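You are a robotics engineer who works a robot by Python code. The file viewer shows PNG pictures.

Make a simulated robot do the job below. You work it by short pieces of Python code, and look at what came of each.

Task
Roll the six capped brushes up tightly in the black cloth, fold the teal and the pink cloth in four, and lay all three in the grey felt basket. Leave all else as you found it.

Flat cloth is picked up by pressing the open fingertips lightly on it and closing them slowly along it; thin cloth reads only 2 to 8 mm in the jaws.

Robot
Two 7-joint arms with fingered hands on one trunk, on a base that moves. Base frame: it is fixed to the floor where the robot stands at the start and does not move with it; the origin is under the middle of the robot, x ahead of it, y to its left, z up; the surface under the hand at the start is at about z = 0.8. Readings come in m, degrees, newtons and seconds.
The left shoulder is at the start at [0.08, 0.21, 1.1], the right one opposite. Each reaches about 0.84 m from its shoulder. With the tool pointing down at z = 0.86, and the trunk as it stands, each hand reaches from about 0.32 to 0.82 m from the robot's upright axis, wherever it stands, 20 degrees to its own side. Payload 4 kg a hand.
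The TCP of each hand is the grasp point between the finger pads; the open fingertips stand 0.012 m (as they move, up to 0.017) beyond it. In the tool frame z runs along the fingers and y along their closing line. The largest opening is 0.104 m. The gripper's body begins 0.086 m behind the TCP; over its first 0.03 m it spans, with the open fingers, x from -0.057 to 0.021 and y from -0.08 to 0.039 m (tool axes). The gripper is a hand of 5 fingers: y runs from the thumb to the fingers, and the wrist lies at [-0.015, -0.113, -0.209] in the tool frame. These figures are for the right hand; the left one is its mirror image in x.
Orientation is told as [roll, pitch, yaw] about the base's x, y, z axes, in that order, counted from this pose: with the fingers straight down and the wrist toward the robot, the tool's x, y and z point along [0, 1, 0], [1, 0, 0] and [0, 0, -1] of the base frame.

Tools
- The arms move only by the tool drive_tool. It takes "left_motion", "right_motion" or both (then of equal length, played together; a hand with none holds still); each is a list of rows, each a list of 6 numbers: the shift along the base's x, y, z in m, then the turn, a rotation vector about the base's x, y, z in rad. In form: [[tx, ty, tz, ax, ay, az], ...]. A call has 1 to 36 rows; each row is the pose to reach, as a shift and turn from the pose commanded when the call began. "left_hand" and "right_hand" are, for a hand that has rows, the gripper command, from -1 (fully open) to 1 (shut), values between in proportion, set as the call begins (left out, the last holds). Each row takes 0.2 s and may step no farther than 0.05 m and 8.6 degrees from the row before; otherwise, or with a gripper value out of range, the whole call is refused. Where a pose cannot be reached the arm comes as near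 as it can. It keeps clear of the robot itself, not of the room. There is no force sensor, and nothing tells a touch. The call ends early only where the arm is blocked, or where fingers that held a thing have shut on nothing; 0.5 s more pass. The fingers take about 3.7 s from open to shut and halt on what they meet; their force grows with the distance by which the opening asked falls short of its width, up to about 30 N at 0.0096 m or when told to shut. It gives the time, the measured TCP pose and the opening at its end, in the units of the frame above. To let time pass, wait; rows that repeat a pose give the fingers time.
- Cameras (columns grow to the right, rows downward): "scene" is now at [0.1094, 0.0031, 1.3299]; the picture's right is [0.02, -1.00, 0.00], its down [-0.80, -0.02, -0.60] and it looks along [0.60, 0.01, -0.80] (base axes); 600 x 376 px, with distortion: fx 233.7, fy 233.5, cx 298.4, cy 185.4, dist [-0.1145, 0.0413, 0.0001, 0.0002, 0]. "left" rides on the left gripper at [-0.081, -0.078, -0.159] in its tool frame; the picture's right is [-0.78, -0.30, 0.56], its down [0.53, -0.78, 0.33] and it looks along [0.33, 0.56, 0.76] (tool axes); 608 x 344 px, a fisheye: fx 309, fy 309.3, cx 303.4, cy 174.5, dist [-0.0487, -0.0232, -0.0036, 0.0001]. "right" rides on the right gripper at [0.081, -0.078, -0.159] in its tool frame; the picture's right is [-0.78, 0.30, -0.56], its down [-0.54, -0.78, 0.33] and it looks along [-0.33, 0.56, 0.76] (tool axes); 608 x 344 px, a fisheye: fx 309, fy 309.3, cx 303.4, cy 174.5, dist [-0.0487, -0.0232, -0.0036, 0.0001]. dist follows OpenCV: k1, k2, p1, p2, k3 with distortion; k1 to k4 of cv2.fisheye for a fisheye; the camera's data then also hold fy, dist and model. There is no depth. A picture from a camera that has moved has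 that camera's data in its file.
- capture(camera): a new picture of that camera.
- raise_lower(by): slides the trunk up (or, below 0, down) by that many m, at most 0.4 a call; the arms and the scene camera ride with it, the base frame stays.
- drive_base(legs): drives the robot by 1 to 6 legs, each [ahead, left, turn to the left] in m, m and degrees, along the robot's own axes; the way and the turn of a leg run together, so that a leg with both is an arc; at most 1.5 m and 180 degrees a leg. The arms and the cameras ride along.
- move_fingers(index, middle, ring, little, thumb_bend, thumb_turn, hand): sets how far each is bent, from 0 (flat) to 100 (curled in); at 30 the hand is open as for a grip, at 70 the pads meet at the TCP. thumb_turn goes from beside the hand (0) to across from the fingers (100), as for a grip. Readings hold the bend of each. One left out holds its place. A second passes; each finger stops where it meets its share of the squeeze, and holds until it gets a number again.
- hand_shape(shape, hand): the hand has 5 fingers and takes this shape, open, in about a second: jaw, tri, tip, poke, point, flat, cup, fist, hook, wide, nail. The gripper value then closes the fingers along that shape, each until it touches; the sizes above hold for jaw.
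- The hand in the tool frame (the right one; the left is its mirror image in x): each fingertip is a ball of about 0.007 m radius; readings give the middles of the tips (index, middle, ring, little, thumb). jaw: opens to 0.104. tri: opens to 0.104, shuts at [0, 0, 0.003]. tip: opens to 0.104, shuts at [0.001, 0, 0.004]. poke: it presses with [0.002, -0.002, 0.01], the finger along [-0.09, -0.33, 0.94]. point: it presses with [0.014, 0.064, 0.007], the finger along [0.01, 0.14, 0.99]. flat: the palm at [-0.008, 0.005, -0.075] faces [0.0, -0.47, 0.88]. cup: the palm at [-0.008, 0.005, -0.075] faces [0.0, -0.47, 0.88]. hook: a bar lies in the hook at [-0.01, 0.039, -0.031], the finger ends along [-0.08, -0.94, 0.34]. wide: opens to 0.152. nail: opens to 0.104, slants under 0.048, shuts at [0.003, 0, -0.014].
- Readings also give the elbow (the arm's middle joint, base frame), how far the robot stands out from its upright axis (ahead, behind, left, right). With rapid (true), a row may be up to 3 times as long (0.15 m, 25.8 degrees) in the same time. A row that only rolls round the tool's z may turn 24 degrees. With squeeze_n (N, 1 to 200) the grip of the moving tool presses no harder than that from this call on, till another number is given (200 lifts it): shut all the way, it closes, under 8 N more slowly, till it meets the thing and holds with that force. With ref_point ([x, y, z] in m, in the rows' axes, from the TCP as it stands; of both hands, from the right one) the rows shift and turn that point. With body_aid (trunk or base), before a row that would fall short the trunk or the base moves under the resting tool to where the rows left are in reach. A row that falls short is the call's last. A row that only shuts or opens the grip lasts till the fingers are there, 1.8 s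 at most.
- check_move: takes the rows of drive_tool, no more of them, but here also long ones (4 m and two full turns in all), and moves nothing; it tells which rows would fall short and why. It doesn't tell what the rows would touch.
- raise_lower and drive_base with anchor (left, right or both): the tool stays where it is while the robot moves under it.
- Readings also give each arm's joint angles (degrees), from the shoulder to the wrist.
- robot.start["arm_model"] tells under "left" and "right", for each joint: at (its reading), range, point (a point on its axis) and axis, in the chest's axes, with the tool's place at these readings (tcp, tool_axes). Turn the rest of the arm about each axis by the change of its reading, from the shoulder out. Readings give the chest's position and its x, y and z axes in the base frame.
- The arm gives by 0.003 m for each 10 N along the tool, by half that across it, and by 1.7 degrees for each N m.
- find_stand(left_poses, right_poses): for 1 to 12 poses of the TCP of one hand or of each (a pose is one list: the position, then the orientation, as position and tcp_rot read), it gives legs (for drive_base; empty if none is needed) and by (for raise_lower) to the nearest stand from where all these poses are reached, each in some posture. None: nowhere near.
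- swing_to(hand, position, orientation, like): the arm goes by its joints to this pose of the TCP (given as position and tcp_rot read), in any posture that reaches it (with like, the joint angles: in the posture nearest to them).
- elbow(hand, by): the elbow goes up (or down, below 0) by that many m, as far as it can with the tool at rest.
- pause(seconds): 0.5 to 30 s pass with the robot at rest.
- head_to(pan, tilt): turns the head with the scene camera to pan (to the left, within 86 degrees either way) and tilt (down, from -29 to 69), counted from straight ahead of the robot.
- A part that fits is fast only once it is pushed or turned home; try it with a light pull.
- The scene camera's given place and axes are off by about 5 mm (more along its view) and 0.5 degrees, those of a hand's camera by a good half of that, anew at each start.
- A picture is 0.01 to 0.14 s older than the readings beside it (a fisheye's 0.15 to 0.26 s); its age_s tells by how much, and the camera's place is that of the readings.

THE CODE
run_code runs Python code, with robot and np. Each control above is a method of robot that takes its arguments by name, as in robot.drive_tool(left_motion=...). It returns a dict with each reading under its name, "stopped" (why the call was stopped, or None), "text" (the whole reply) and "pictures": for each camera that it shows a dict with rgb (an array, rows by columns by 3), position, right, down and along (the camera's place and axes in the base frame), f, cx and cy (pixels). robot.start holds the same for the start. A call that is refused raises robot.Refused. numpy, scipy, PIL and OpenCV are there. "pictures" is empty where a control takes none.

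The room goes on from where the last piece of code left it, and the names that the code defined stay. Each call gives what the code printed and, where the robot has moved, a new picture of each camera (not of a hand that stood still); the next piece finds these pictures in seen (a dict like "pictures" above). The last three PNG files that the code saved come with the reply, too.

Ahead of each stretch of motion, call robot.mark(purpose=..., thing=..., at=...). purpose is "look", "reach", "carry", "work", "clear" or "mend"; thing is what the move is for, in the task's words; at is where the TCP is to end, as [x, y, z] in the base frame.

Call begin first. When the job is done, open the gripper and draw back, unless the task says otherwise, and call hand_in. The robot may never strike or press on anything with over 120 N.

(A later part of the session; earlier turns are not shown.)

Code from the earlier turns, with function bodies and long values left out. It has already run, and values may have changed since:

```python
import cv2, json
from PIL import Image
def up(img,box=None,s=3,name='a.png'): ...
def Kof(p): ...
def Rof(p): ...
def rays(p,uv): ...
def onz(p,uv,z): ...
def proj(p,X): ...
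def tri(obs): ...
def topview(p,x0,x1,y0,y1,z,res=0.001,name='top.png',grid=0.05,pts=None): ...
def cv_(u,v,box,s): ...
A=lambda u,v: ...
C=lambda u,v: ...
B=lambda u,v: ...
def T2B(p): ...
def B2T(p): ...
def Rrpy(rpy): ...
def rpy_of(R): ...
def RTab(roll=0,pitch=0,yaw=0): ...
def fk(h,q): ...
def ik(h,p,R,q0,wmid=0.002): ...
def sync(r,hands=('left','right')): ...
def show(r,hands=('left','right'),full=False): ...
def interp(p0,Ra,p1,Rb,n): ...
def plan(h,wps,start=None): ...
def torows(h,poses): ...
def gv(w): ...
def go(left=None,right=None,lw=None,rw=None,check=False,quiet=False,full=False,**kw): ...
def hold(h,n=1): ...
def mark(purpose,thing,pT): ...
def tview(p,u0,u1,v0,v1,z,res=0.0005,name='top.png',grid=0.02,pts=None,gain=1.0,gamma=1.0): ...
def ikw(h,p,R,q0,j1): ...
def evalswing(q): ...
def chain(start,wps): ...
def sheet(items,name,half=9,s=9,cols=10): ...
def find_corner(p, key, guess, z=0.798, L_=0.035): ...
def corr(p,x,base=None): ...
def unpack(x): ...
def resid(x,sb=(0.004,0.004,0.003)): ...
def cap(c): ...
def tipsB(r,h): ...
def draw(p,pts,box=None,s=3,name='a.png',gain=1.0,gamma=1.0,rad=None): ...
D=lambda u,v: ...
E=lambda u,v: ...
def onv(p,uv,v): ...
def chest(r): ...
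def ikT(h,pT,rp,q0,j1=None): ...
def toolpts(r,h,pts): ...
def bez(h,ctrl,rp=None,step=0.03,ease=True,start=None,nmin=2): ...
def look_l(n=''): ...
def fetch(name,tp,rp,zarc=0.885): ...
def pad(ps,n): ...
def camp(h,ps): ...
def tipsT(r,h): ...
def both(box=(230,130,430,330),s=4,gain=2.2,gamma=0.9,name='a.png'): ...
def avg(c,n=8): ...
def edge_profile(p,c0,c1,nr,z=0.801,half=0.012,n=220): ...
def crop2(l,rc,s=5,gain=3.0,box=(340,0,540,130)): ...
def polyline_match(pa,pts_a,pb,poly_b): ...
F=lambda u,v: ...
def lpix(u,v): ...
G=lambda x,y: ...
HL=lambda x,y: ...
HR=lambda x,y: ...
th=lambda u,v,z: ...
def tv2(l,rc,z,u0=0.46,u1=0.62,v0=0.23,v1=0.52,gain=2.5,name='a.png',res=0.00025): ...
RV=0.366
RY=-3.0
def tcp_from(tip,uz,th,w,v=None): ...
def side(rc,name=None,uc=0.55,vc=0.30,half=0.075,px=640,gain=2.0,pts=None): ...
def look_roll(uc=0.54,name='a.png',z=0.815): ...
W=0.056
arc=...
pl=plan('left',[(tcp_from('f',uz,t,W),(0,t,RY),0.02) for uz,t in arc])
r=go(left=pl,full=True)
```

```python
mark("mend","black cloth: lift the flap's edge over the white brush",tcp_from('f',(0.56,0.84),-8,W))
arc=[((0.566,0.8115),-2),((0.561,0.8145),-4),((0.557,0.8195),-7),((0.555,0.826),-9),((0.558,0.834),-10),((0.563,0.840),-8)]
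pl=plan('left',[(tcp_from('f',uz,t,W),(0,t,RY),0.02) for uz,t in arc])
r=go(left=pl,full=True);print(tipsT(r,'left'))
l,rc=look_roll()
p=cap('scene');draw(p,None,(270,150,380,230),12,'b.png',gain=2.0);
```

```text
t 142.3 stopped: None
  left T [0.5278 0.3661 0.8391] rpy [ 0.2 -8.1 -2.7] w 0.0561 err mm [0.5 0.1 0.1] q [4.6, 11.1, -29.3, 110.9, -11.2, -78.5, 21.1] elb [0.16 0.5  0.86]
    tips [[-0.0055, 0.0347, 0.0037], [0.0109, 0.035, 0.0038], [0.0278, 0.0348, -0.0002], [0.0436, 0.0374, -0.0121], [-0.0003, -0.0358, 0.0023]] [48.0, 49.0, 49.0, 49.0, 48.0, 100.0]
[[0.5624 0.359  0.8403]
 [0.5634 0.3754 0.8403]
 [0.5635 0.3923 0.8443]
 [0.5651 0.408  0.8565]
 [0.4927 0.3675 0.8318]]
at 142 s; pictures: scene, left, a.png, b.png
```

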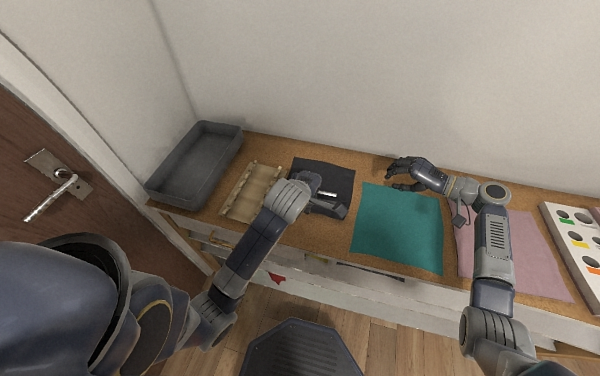

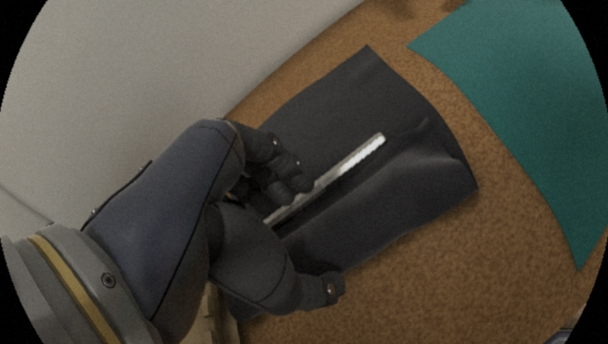

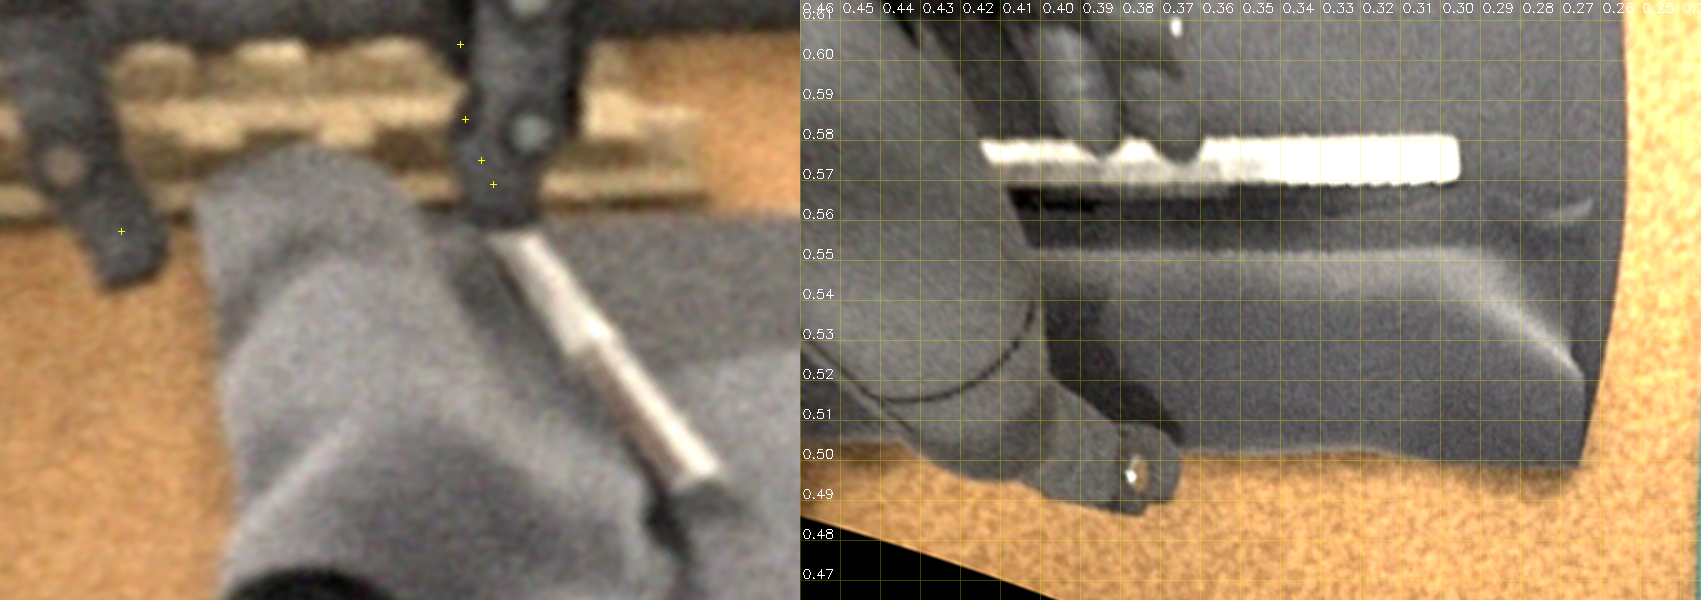

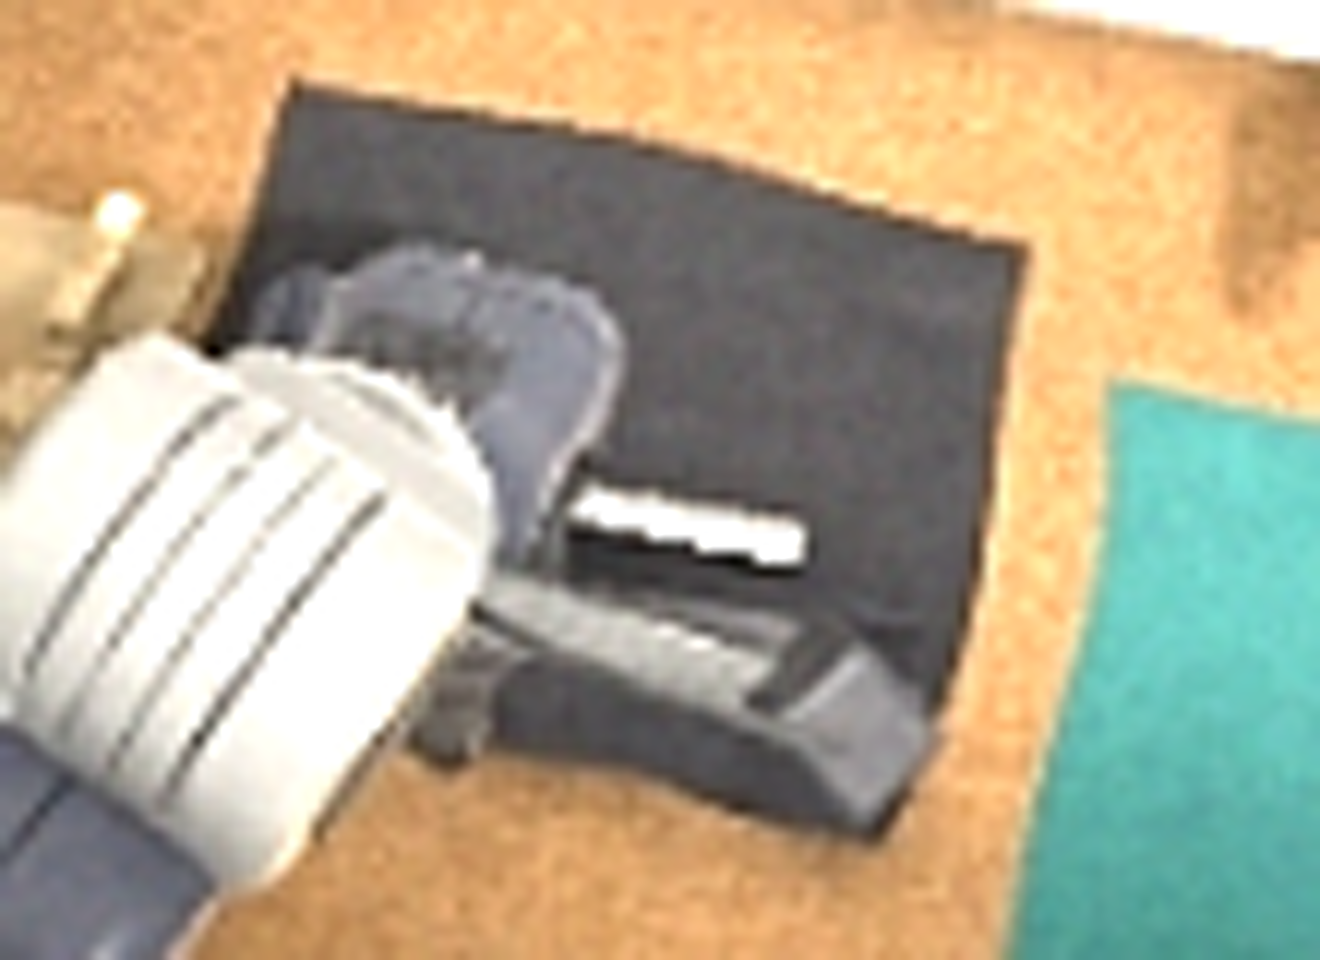

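```python
def sidegrid(rc,v,u0,u1,z0=0.79,z1=0.85,res=0.0001,name='a.png',gain=2.2,grid=0.01):
    us=np.arange(u0,u1,res);zs=np.arange(z1,z0,-res);U,Z=np.meshgrid(us,zs)
    uv=proj(rc,T2B(np.c_[U.ravel(),np.full(U.size,v),Z.ravel()])).reshape(U.shape+(2,)).astype(np.float32)
    im=cv2.remap(np.clip(rc['rgb']*gain,0,255).astype(np.uint8),uv[...,0],uv[...,1],cv2.INTER_CUBIC);ov=im.copy()
    for u in np.arange(np.ceil(u0/grid)*grid,u1,grid):
        c=int((u-u0)/res);cv2.line(ov,(c,0),(c,im.shape[0]),(255,255,0),1);cv2.putText(ov,'%.2f'%u,(c+2,12),0,0.45,(255,0,0),1)
    for z in np.arange(np.ceil(z0/grid)*grid,z1,grid):
        c=int((z1-z)/res);cv2.line(ov,(0,c),(im.shape[1],c),(255,255,0),1);cv2.putText(ov,'%.2f'%z,(2,c-2),0,0.45,(255,0,0),1)
    im=cv2.addWeighted(im,0.5,ov,0.5,0)
    if name: Image.fromarray(im).save(name)
    return im
sidegrid(rc,0.265,0.48,0.61,0.79,0.86);
tview(l,0.47,0.62,0.235,0.46,0.803,0.0002,'b.png',0.01,gain=3);
```

```text
at 142 s; pictures: a.png, b.png
```

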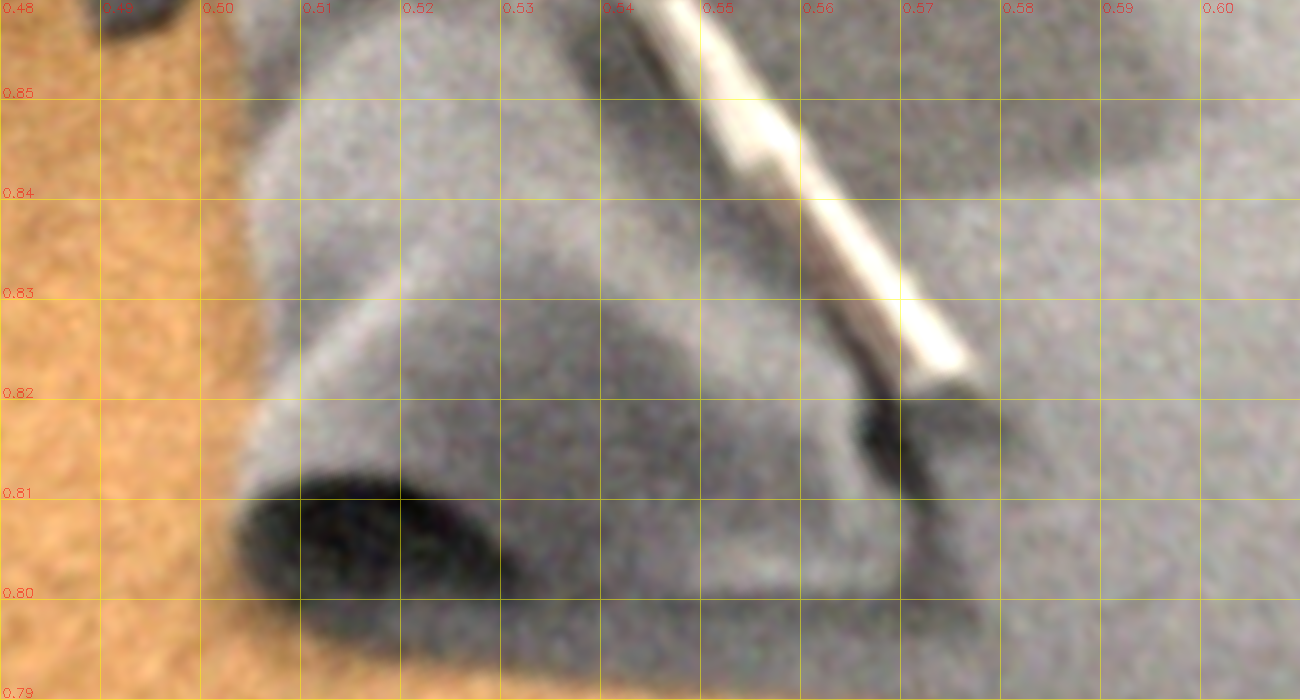

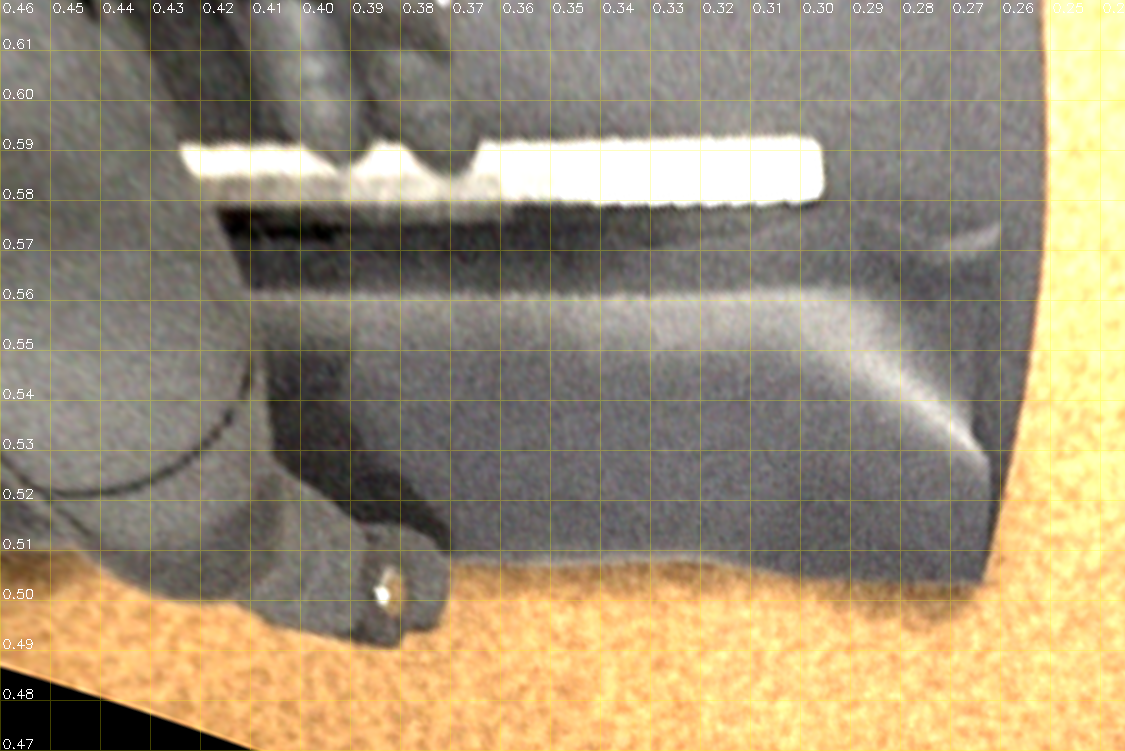

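```python
mark("mend","white brush: push it back against the others",tcp_from('f',(0.571,0.8105),20,W))
arc=[((0.575,0.841),-1),((0.587,0.838),6),((0.596,0.830),13),((0.600,0.820),19),((0.599,0.8125),21),((0.595,0.8105),21),((0.589,0.8105),21),((0.583,0.8105),21),((0.577,0.8105),21),((0.572,0.8105),21)]
pl=plan('left',[(tcp_from('f',uz,t,W),(0,t,-2),0.03) for uz,t in arc])
c=go(left=pl,check=True)
if c['text'].startswith('every'):
    r=go(left=pl,full=True);print(tipsT(r,'left'))
    l,rc=look_roll()
    sidegrid(rc,0.366,0.48,0.61,0.79,0.86,name='b.png')
```

```text
10 rows every row is in reach
left fingertips at the last pose, as now bent (base frame): [[0.611, 0.286, 0.811], [0.614, 0.303, 0.811], [0.618, 0.319, 0.815], [0.627, 0.333, 0.825], [0.547, 0.302, 0.837]]
t 144.8 stopped: None
  left T [0.5405 0.3668 0.8276] rpy [ 0.3 20.7 -1.6] w 0.0563 err mm [0.2 0.8 0.6] q [1.8, 35.3, -25.7, 87.0, 9.1, -103.6, 22.8] elb [0.28 0.5  0.9 ]
    tips [[-0.0055, 0.0347, 0.0037], [0.0109, 0.035, 0.0038], [0.0278, 0.0348, -0.0002], [0.0436, 0.0374, -0.0121], [-0.0003, -0.0358, 0.0023]] [48.0, 48.0, 49.0, 49.0, 48.0, 100.0]
[[0.5715 0.3605 0.8118]
 [0.5722 0.3769 0.8117]
 [0.5739 0.3937 0.8156]
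 [0.581  0.4092 0.8259]
 [0.5062 0.3675 0.8381]]
at 145 s; pictures: scene, left, a.png, b.png
```

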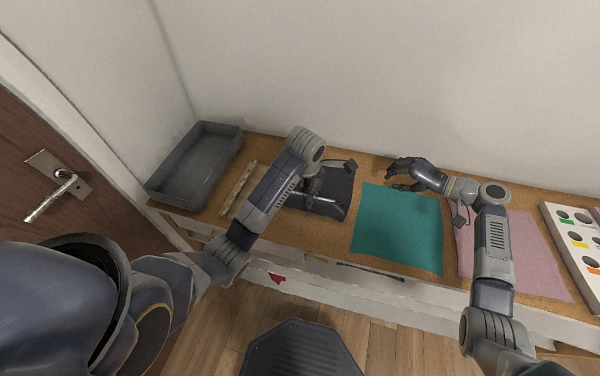

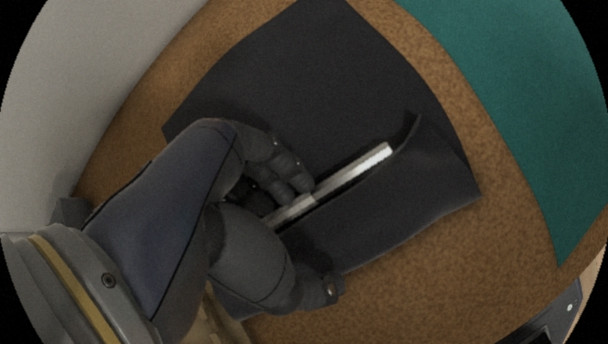

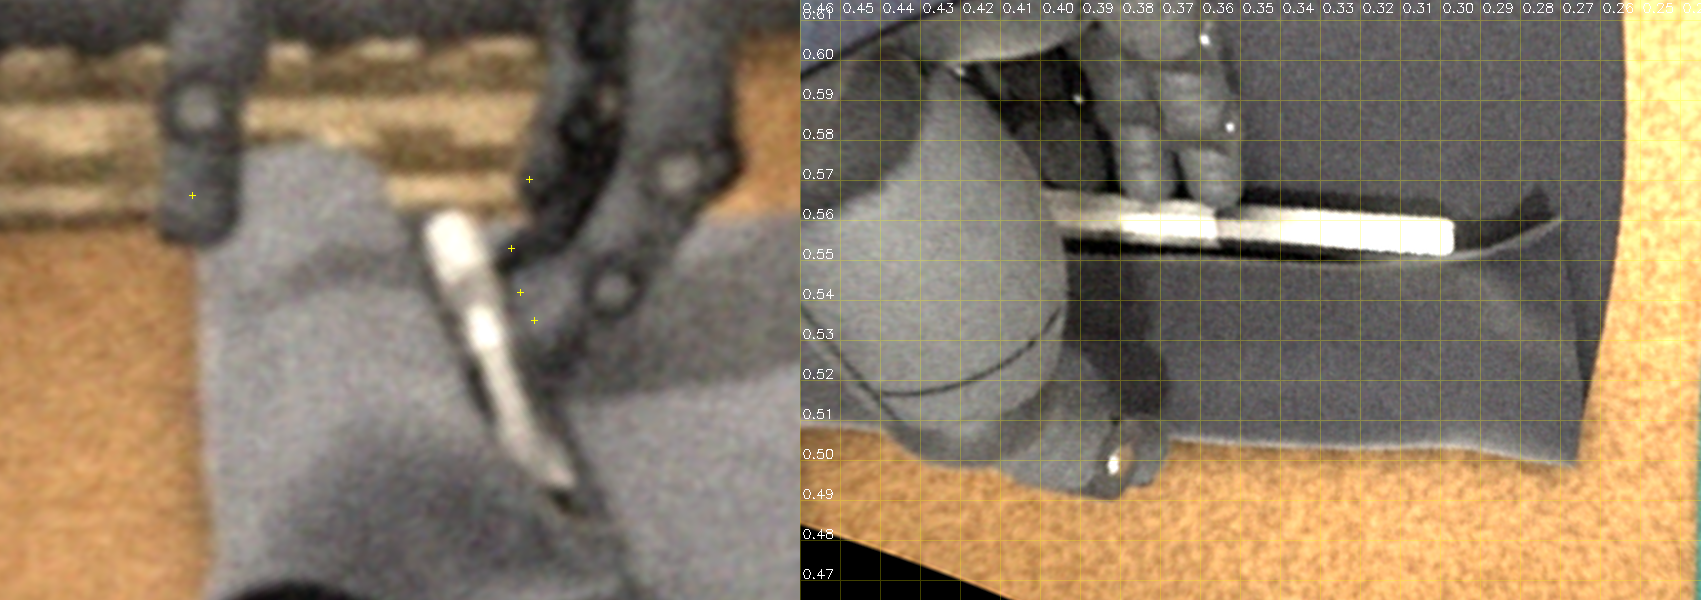

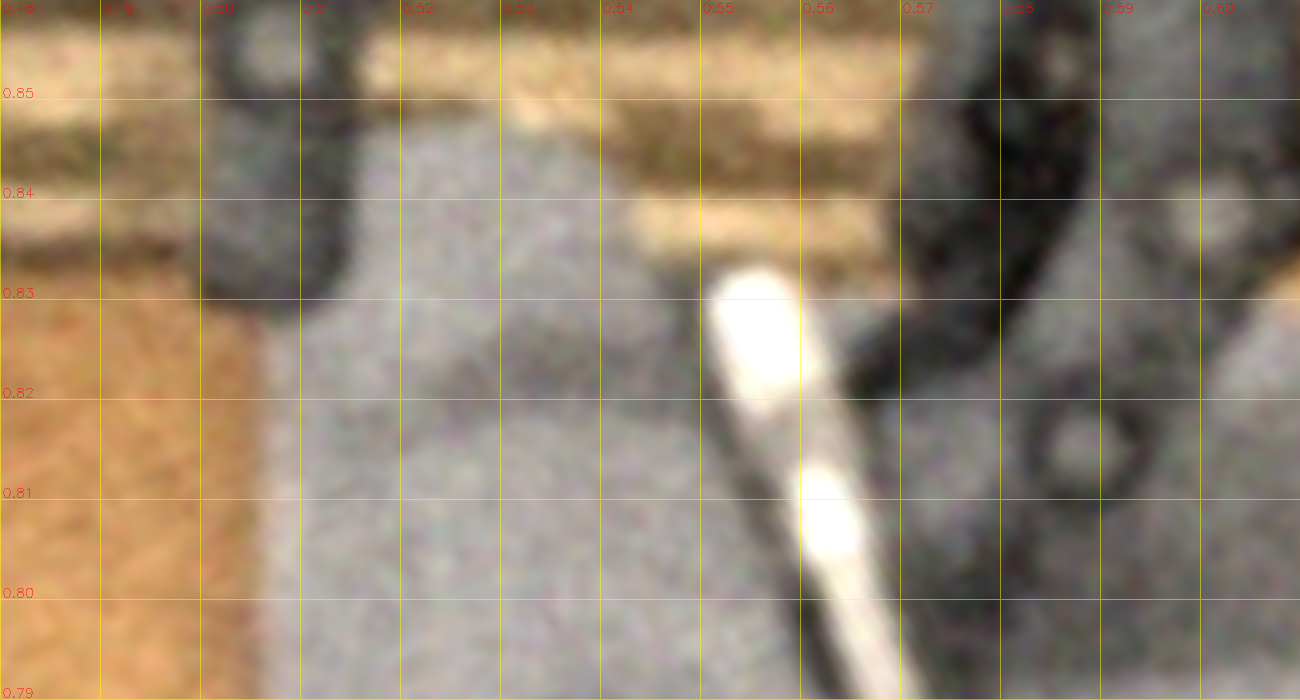

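```python
mark("reach","black cloth: its flap and the two top brushes",(0.535,RV,0.8230))
pl=plan('left',[((0.5455,RV,0.834),(0,14,-2.5),0.02),((0.543,RV,0.834),(0,7,-2.5),0.02),((0.538,RV,0.829),(0,1,-2.5),0.02),((0.535,RV,0.8230),(0,0,-2.5),0.003)])
r=go(left=pl,lw=0.041);
r=go(left=hold('left',2),lw=0,squeeze_n=7,full=True);print(tipsT(r,'left'))
l,rc=look_roll()
```

```text
t 146.5 stopped: None
  left T [0.5354 0.3667 0.8237] rpy [ 0.  -0.1 -2.2] w 0.0413 err mm [0.4 0.7 0.7] q [6.0, 18.1, -30.5, 104.1, -4.9, -85.2, 22.3] elb [0.2  0.51 0.87]
t 149.0 stopped: None
  left T [0.5364 0.367  0.8261] rpy [ 0.  -0.3 -2.2] w 0.0 err mm [1.4 1.  3.1] q [6.0, 18.3, -30.4, 104.2, -4.8, -85.4, 22.2] elb [0.2  0.51 0.87]
    tips [[-0.0073, 0.0059, 0.0055], [0.0109, 0.0051, 0.0052], [0.0277, -0.0006, 0.0012], [0.0428, 0.0018, -0.0127], [0.0008, -0.0145, 0.0043]] [67.0, 70.0, 71.0, 72.0, 67.0, 100.0]
[[0.542  0.3595 0.8206]
 [0.5419 0.3777 0.8209]
 [0.5368 0.3947 0.8249]
 [0.5397 0.4097 0.8388]
 [0.5219 0.3684 0.8217]]
at 149 s; pictures: scene, left, a.png
```

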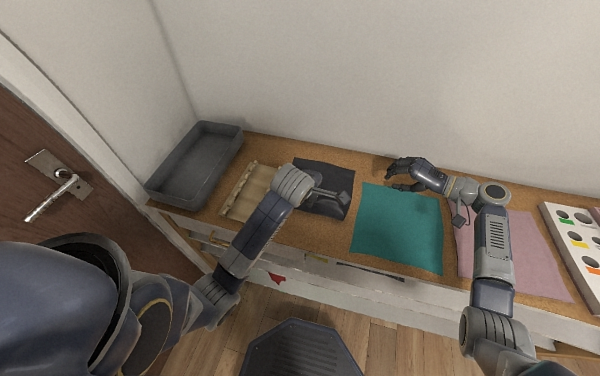

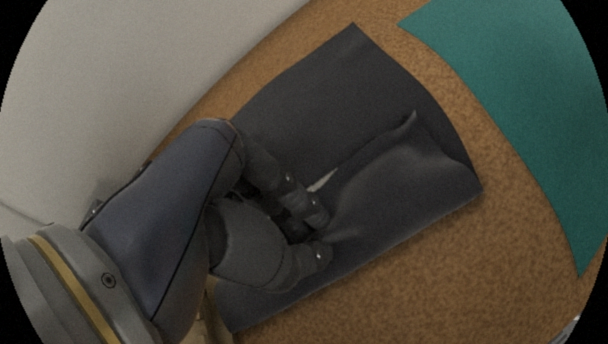

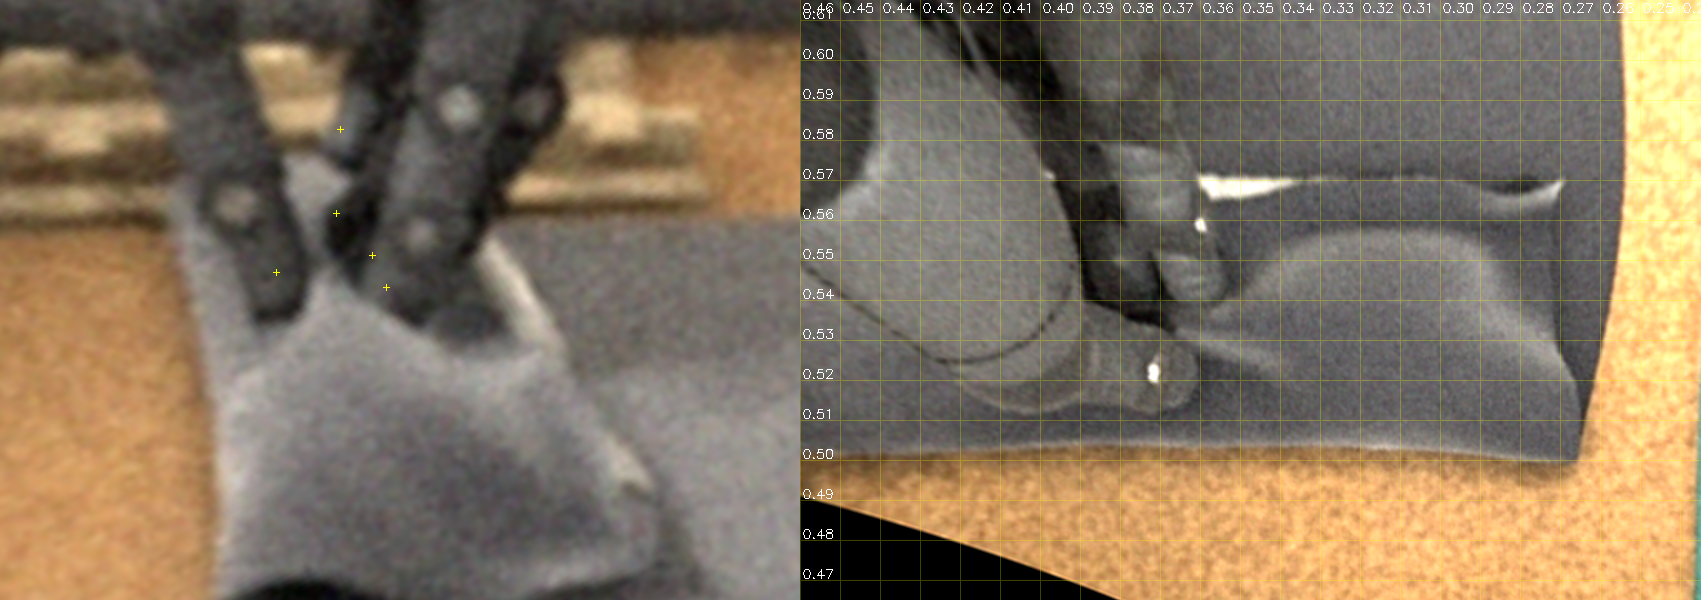

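```python
mark("work","black cloth: draw the flap over the white brush",(0.556,RV,0.836))
pl=plan('left',[((0.536,RV,0.8265),None,0.002,2),((0.538,RV,0.835),None,0.004),((0.556,RV,0.836),None,0.005)])
r=go(left=pl,lw=0,squeeze_n=14,full=True);print(tipsT(r,'left'))
l,rc=look_roll(0.55)
```

```text
t 151.3 stopped: None
  left T [0.556  0.3666 0.8365] rpy [ 0.   0.  -2.2] w 0.0 err mm [0.  0.6 0.5] q [5.1, 23.1, -29.3, 100.9, -2.6, -86.6, 22.4] elb [0.22 0.51 0.88]
    tips [[-0.0061, 0.0028, 0.0048], [0.0111, 0.0015, 0.0039], [0.0277, -0.0006, 0.0012], [0.0428, 0.0018, -0.0127], [0.0008, -0.0095, 0.0024]] [69.0, 71.0, 72.0, 72.0, 69.0, 100.0]
[[0.5586 0.3604 0.8317]
 [0.558  0.3777 0.8326]
 [0.5565 0.3943 0.8353]
 [0.5595 0.4093 0.8492]
 [0.5466 0.3678 0.8341]]
at 151 s; pictures: scene, left, a.png
```

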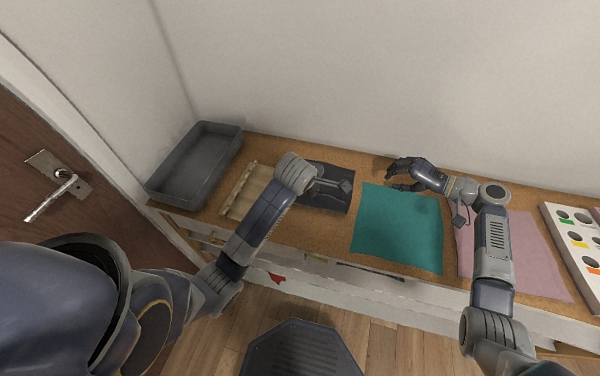

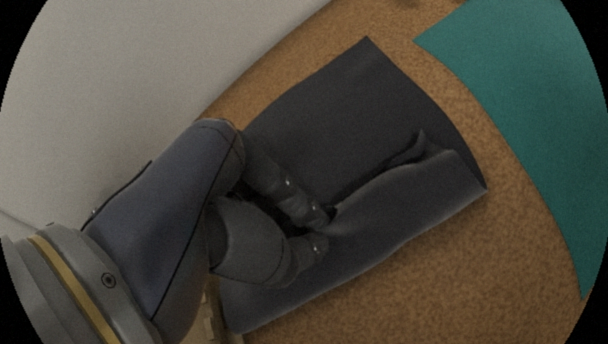

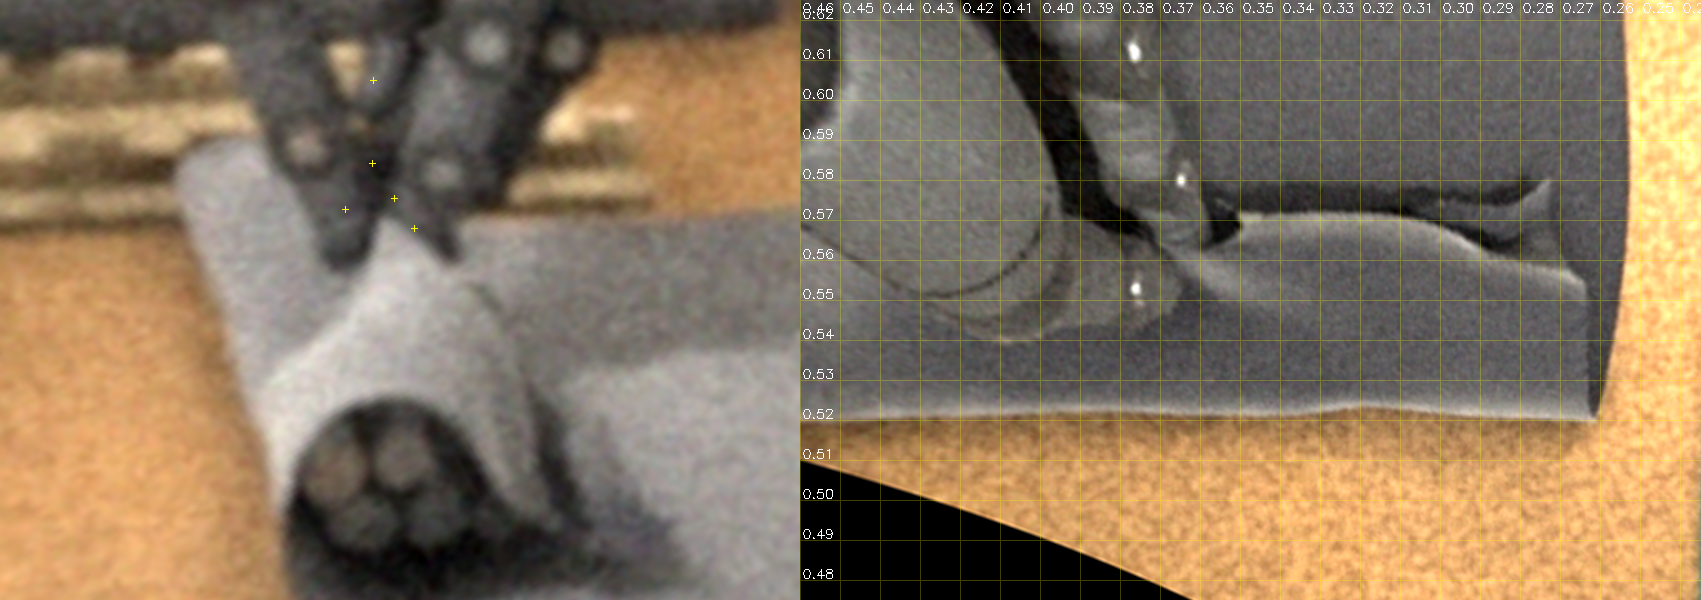

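```python
a=sidegrid(rc,0.297,0.50,0.62,0.79,0.85,name='a.png',gain=4.0)
```

```text
at 151 s; pictures: a.png
```

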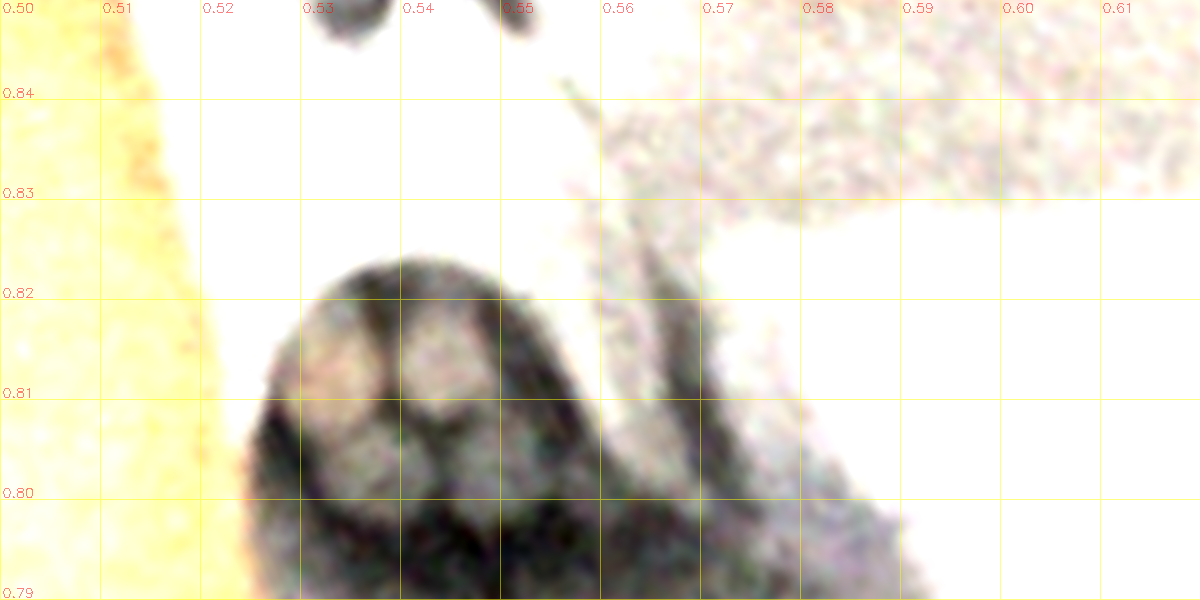

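```python
r=go(left=plan('left',[((0.565,RV,0.8325),(0,8,-2.5),0.004)]),full=True)
l,rc=cap('left'),cap('right');a=sidegrid(rc,0.297,0.50,0.62,0.79,0.85,0.00014,name=None,gain=3.0)
mark("clear","black cloth: let the flap go",(0.58,0.39,0.87))
pl=plan('left',[((0.569,RV,0.8335),None,0.002,3),((0.572,RV,0.85),None,0.008),((0.585,0.385,0.872),(0,5,-10),0.015)])
r=go(left=pl,lw=0.045,full=True)
l,rc=look_roll(0.55,'b.png');b=sidegrid(rc,0.297,0.50,0.62,0.79,0.85,0.00014,name=None,gain=3.0)
Image.fromarray(np.hstack([a,b])).save('a.png')
```

```text
t 152.2 stopped: None
  left T [0.5653 0.3664 0.833 ] rpy [ 0.   8.  -2.2] w 0.0 err mm [0.3 0.4 0.5] q [3.4, 30.4, -27.2, 92.9, 3.3, -92.8, 22.1] elb [0.26 0.51 0.89]
    tips [[-0.0061, 0.0028, 0.0048], [0.0111, 0.0015, 0.0039], [0.0277, -0.0006, 0.0012], [0.0428, 0.0018, -0.0127], [0.0008, -0.0095, 0.0024]] [69.0, 71.0, 72.0, 72.0, 69.0, 100.0]
t 154.6 stopped: None
  left T [0.5847 0.3859 0.8727] rpy [ 0.2  4.8 -9.7] w 0.0455 err mm [-0.3  0.9  0.7] q [6.9, 34.9, -25.2, 94.2, 9.7, -93.6, 11.5] elb [0.28 0.52 0.9 ]
    tips [[-0.0067, 0.0285, 0.0037], [0.0114, 0.0281, 0.0047], [0.0267, 0.0303, -0.0003], [0.043, 0.0321, -0.0114], [0.0005, -0.0304, 0.0033]] [53.0, 53.0, 53.0, 52.0, 52.0, 100.0]
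at 155 s; pictures: scene, left, b.png, a.png
```

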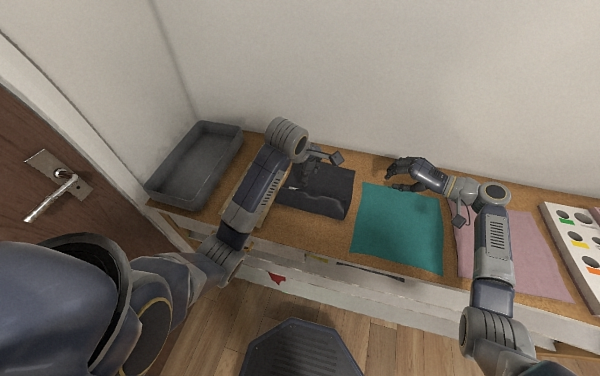

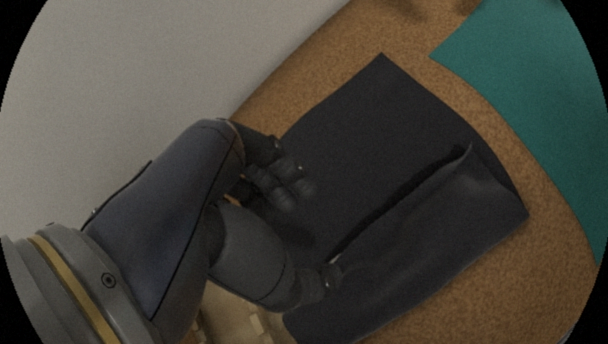

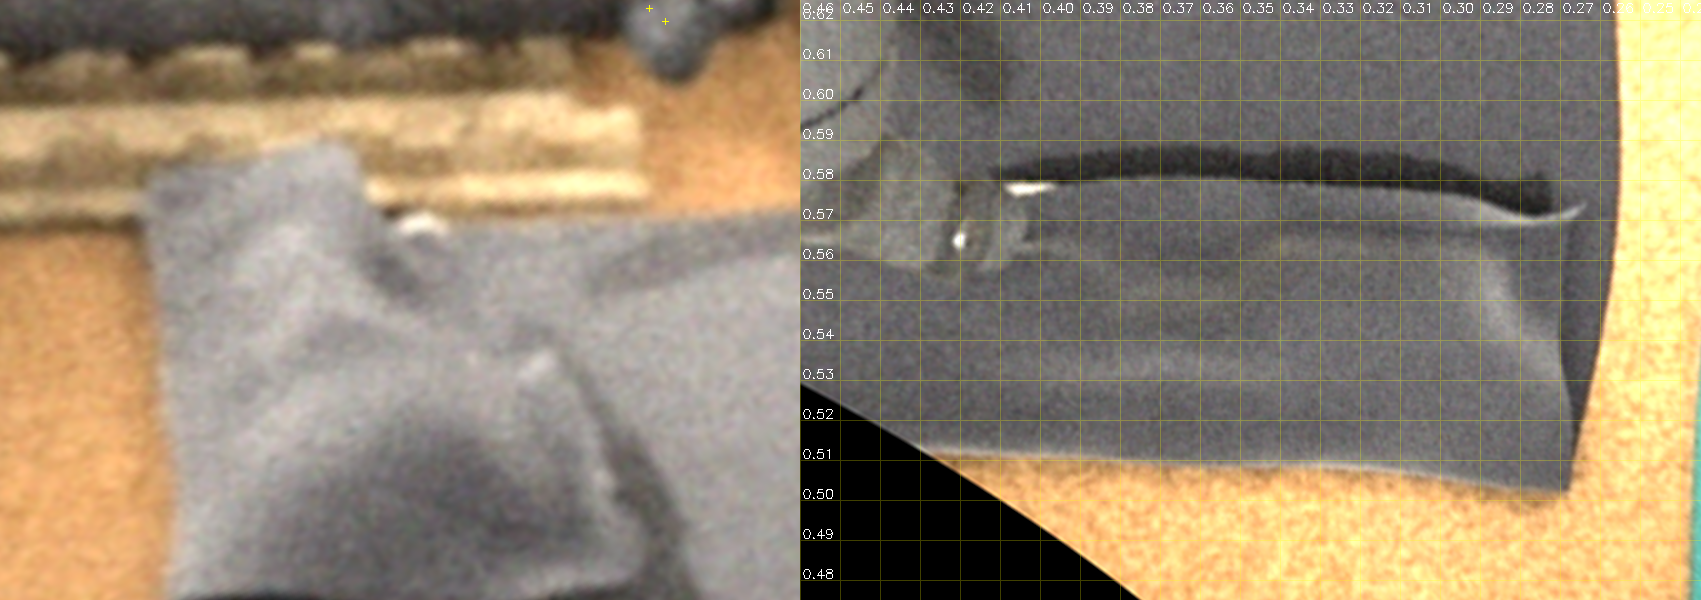

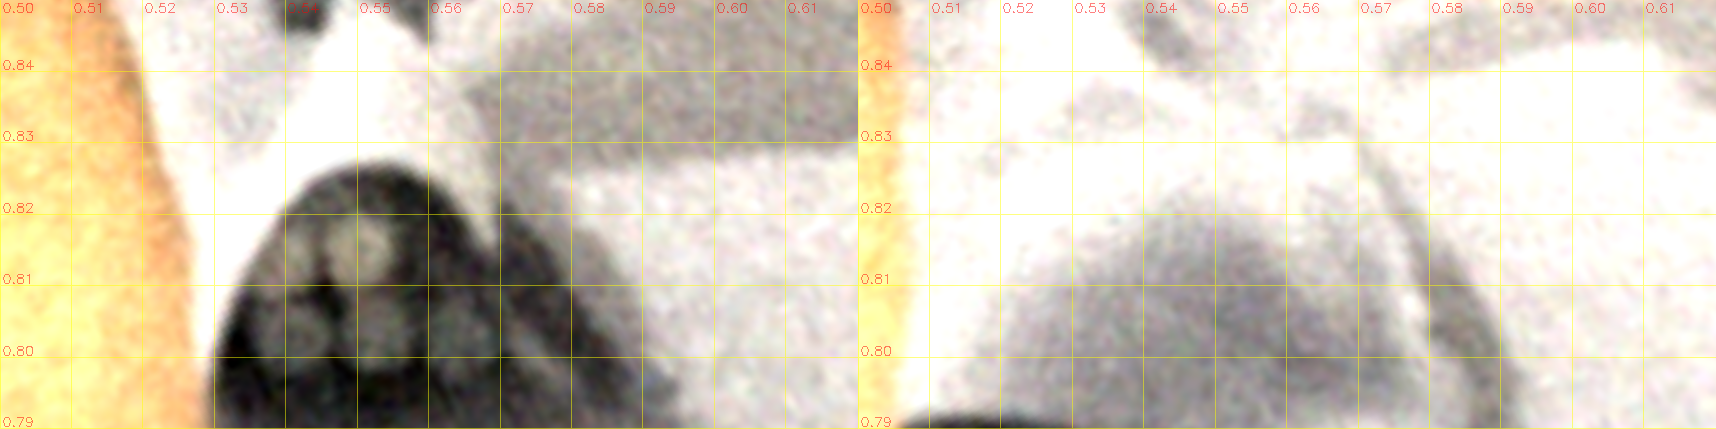

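```python
def camgap(pl,pr):
    n=max(len(pl),len(pr));return np.linalg.norm(camp('left',pad(pl,n))-camp('right',pad(pr,n)),axis=1).min()
def go2(pl,pr,mingap=0.055,**kw):
    g=camgap(pl,pr);c=go(left=pl,right=pr,check=True,**{}) if False else robot.check_move(left_motion=torows('left',pad(pl,max(len(pl),len(pr)))),right_motion=torows('right',pad(pr,max(len(pl),len(pr)))))
    t=c['text'].split('\n')[0];print('cam gap %.3f'%g,len(pl),len(pr),t)
    if g<mingap or not t.startswith('every'): print(c['text']);raise RuntimeError('not moved')
    return go(left=pl,right=pr,**kw)
LP=(0.685,0.452);RP=(0.679,0.271)
mark("reach","far edge of the black cloth",(LP[0],LP[1],0.81))
pl=bez('left',[(0.63,0.43,0.875),(LP[0],LP[1],0.87),(LP[0],LP[1],0.832)],(0,0,-18),0.022,nmin=11)
pr=bez('right',[(0.65,0.21,0.885),(RP[0],RP[1],0.875),(RP[0],RP[1],0.832)],(0,0,14),0.025,nmin=11)
r=go2(pl,pr,lw=0.044,rw=0.044,full=True)
l,rc=cap('left'),cap('right')
tview(l,0.48,0.76,0.22,0.50,0.801,0.0003,'a.png',0.02,gain=2.3,pts=np.vstack([tipsT(r,'left'),tipsT(r,'right')]))
tview(rc,0.48,0.76,0.22,0.50,0.801,0.0003,'b.png',0.02,gain=2.3,pts=np.vstack([tipsT(r,'left'),tipsT(r,'right')]));
```

```text
cam gap 0.068 11 11 every row is in reach
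t 157.8 stopped: None
  left T [0.6852 0.4528 0.8319] rpy [  0.    0.2 -17.5] w 0.0451 err mm [ 0.2  0.8 -0.1] q [13.8, 42.5, -21.9, 69.7, 21.7, -72.9, -9.9] elb [0.31 0.54 0.93]
    tips [[-0.0067, 0.0285, 0.0037], [0.0114, 0.0281, 0.0047], [0.0267, 0.0303, -0.0003], [0.043, 0.0321, -0.0114], [-0.0006, -0.0296, 0.0032]] [53.0, 53.0, 53.0, 53.0, 53.0, 100.0]
  right T [0.6784 0.2707 0.8327] rpy [ 0.1 -0.2 14.1] w 0.0435 err mm [-0.6 -0.3  0.7] q [3.2, 49.8, -43.4, 65.7, 17.9, -69.4, 24.2] elb [0.35 0.04 0.96]
    tips [[0.0058, 0.0291, 0.0044], [-0.0109, 0.0294, 0.0044], [-0.0286, 0.029, 0.0003], [-0.0415, 0.0307, -0.0123], [0.0004, -0.0303, 0.0025]] [53.0, 53.0, 53.0, 53.0, 54.0, 100.0]
at 158 s; pictures: scene, right, left, a.png, b.png
```

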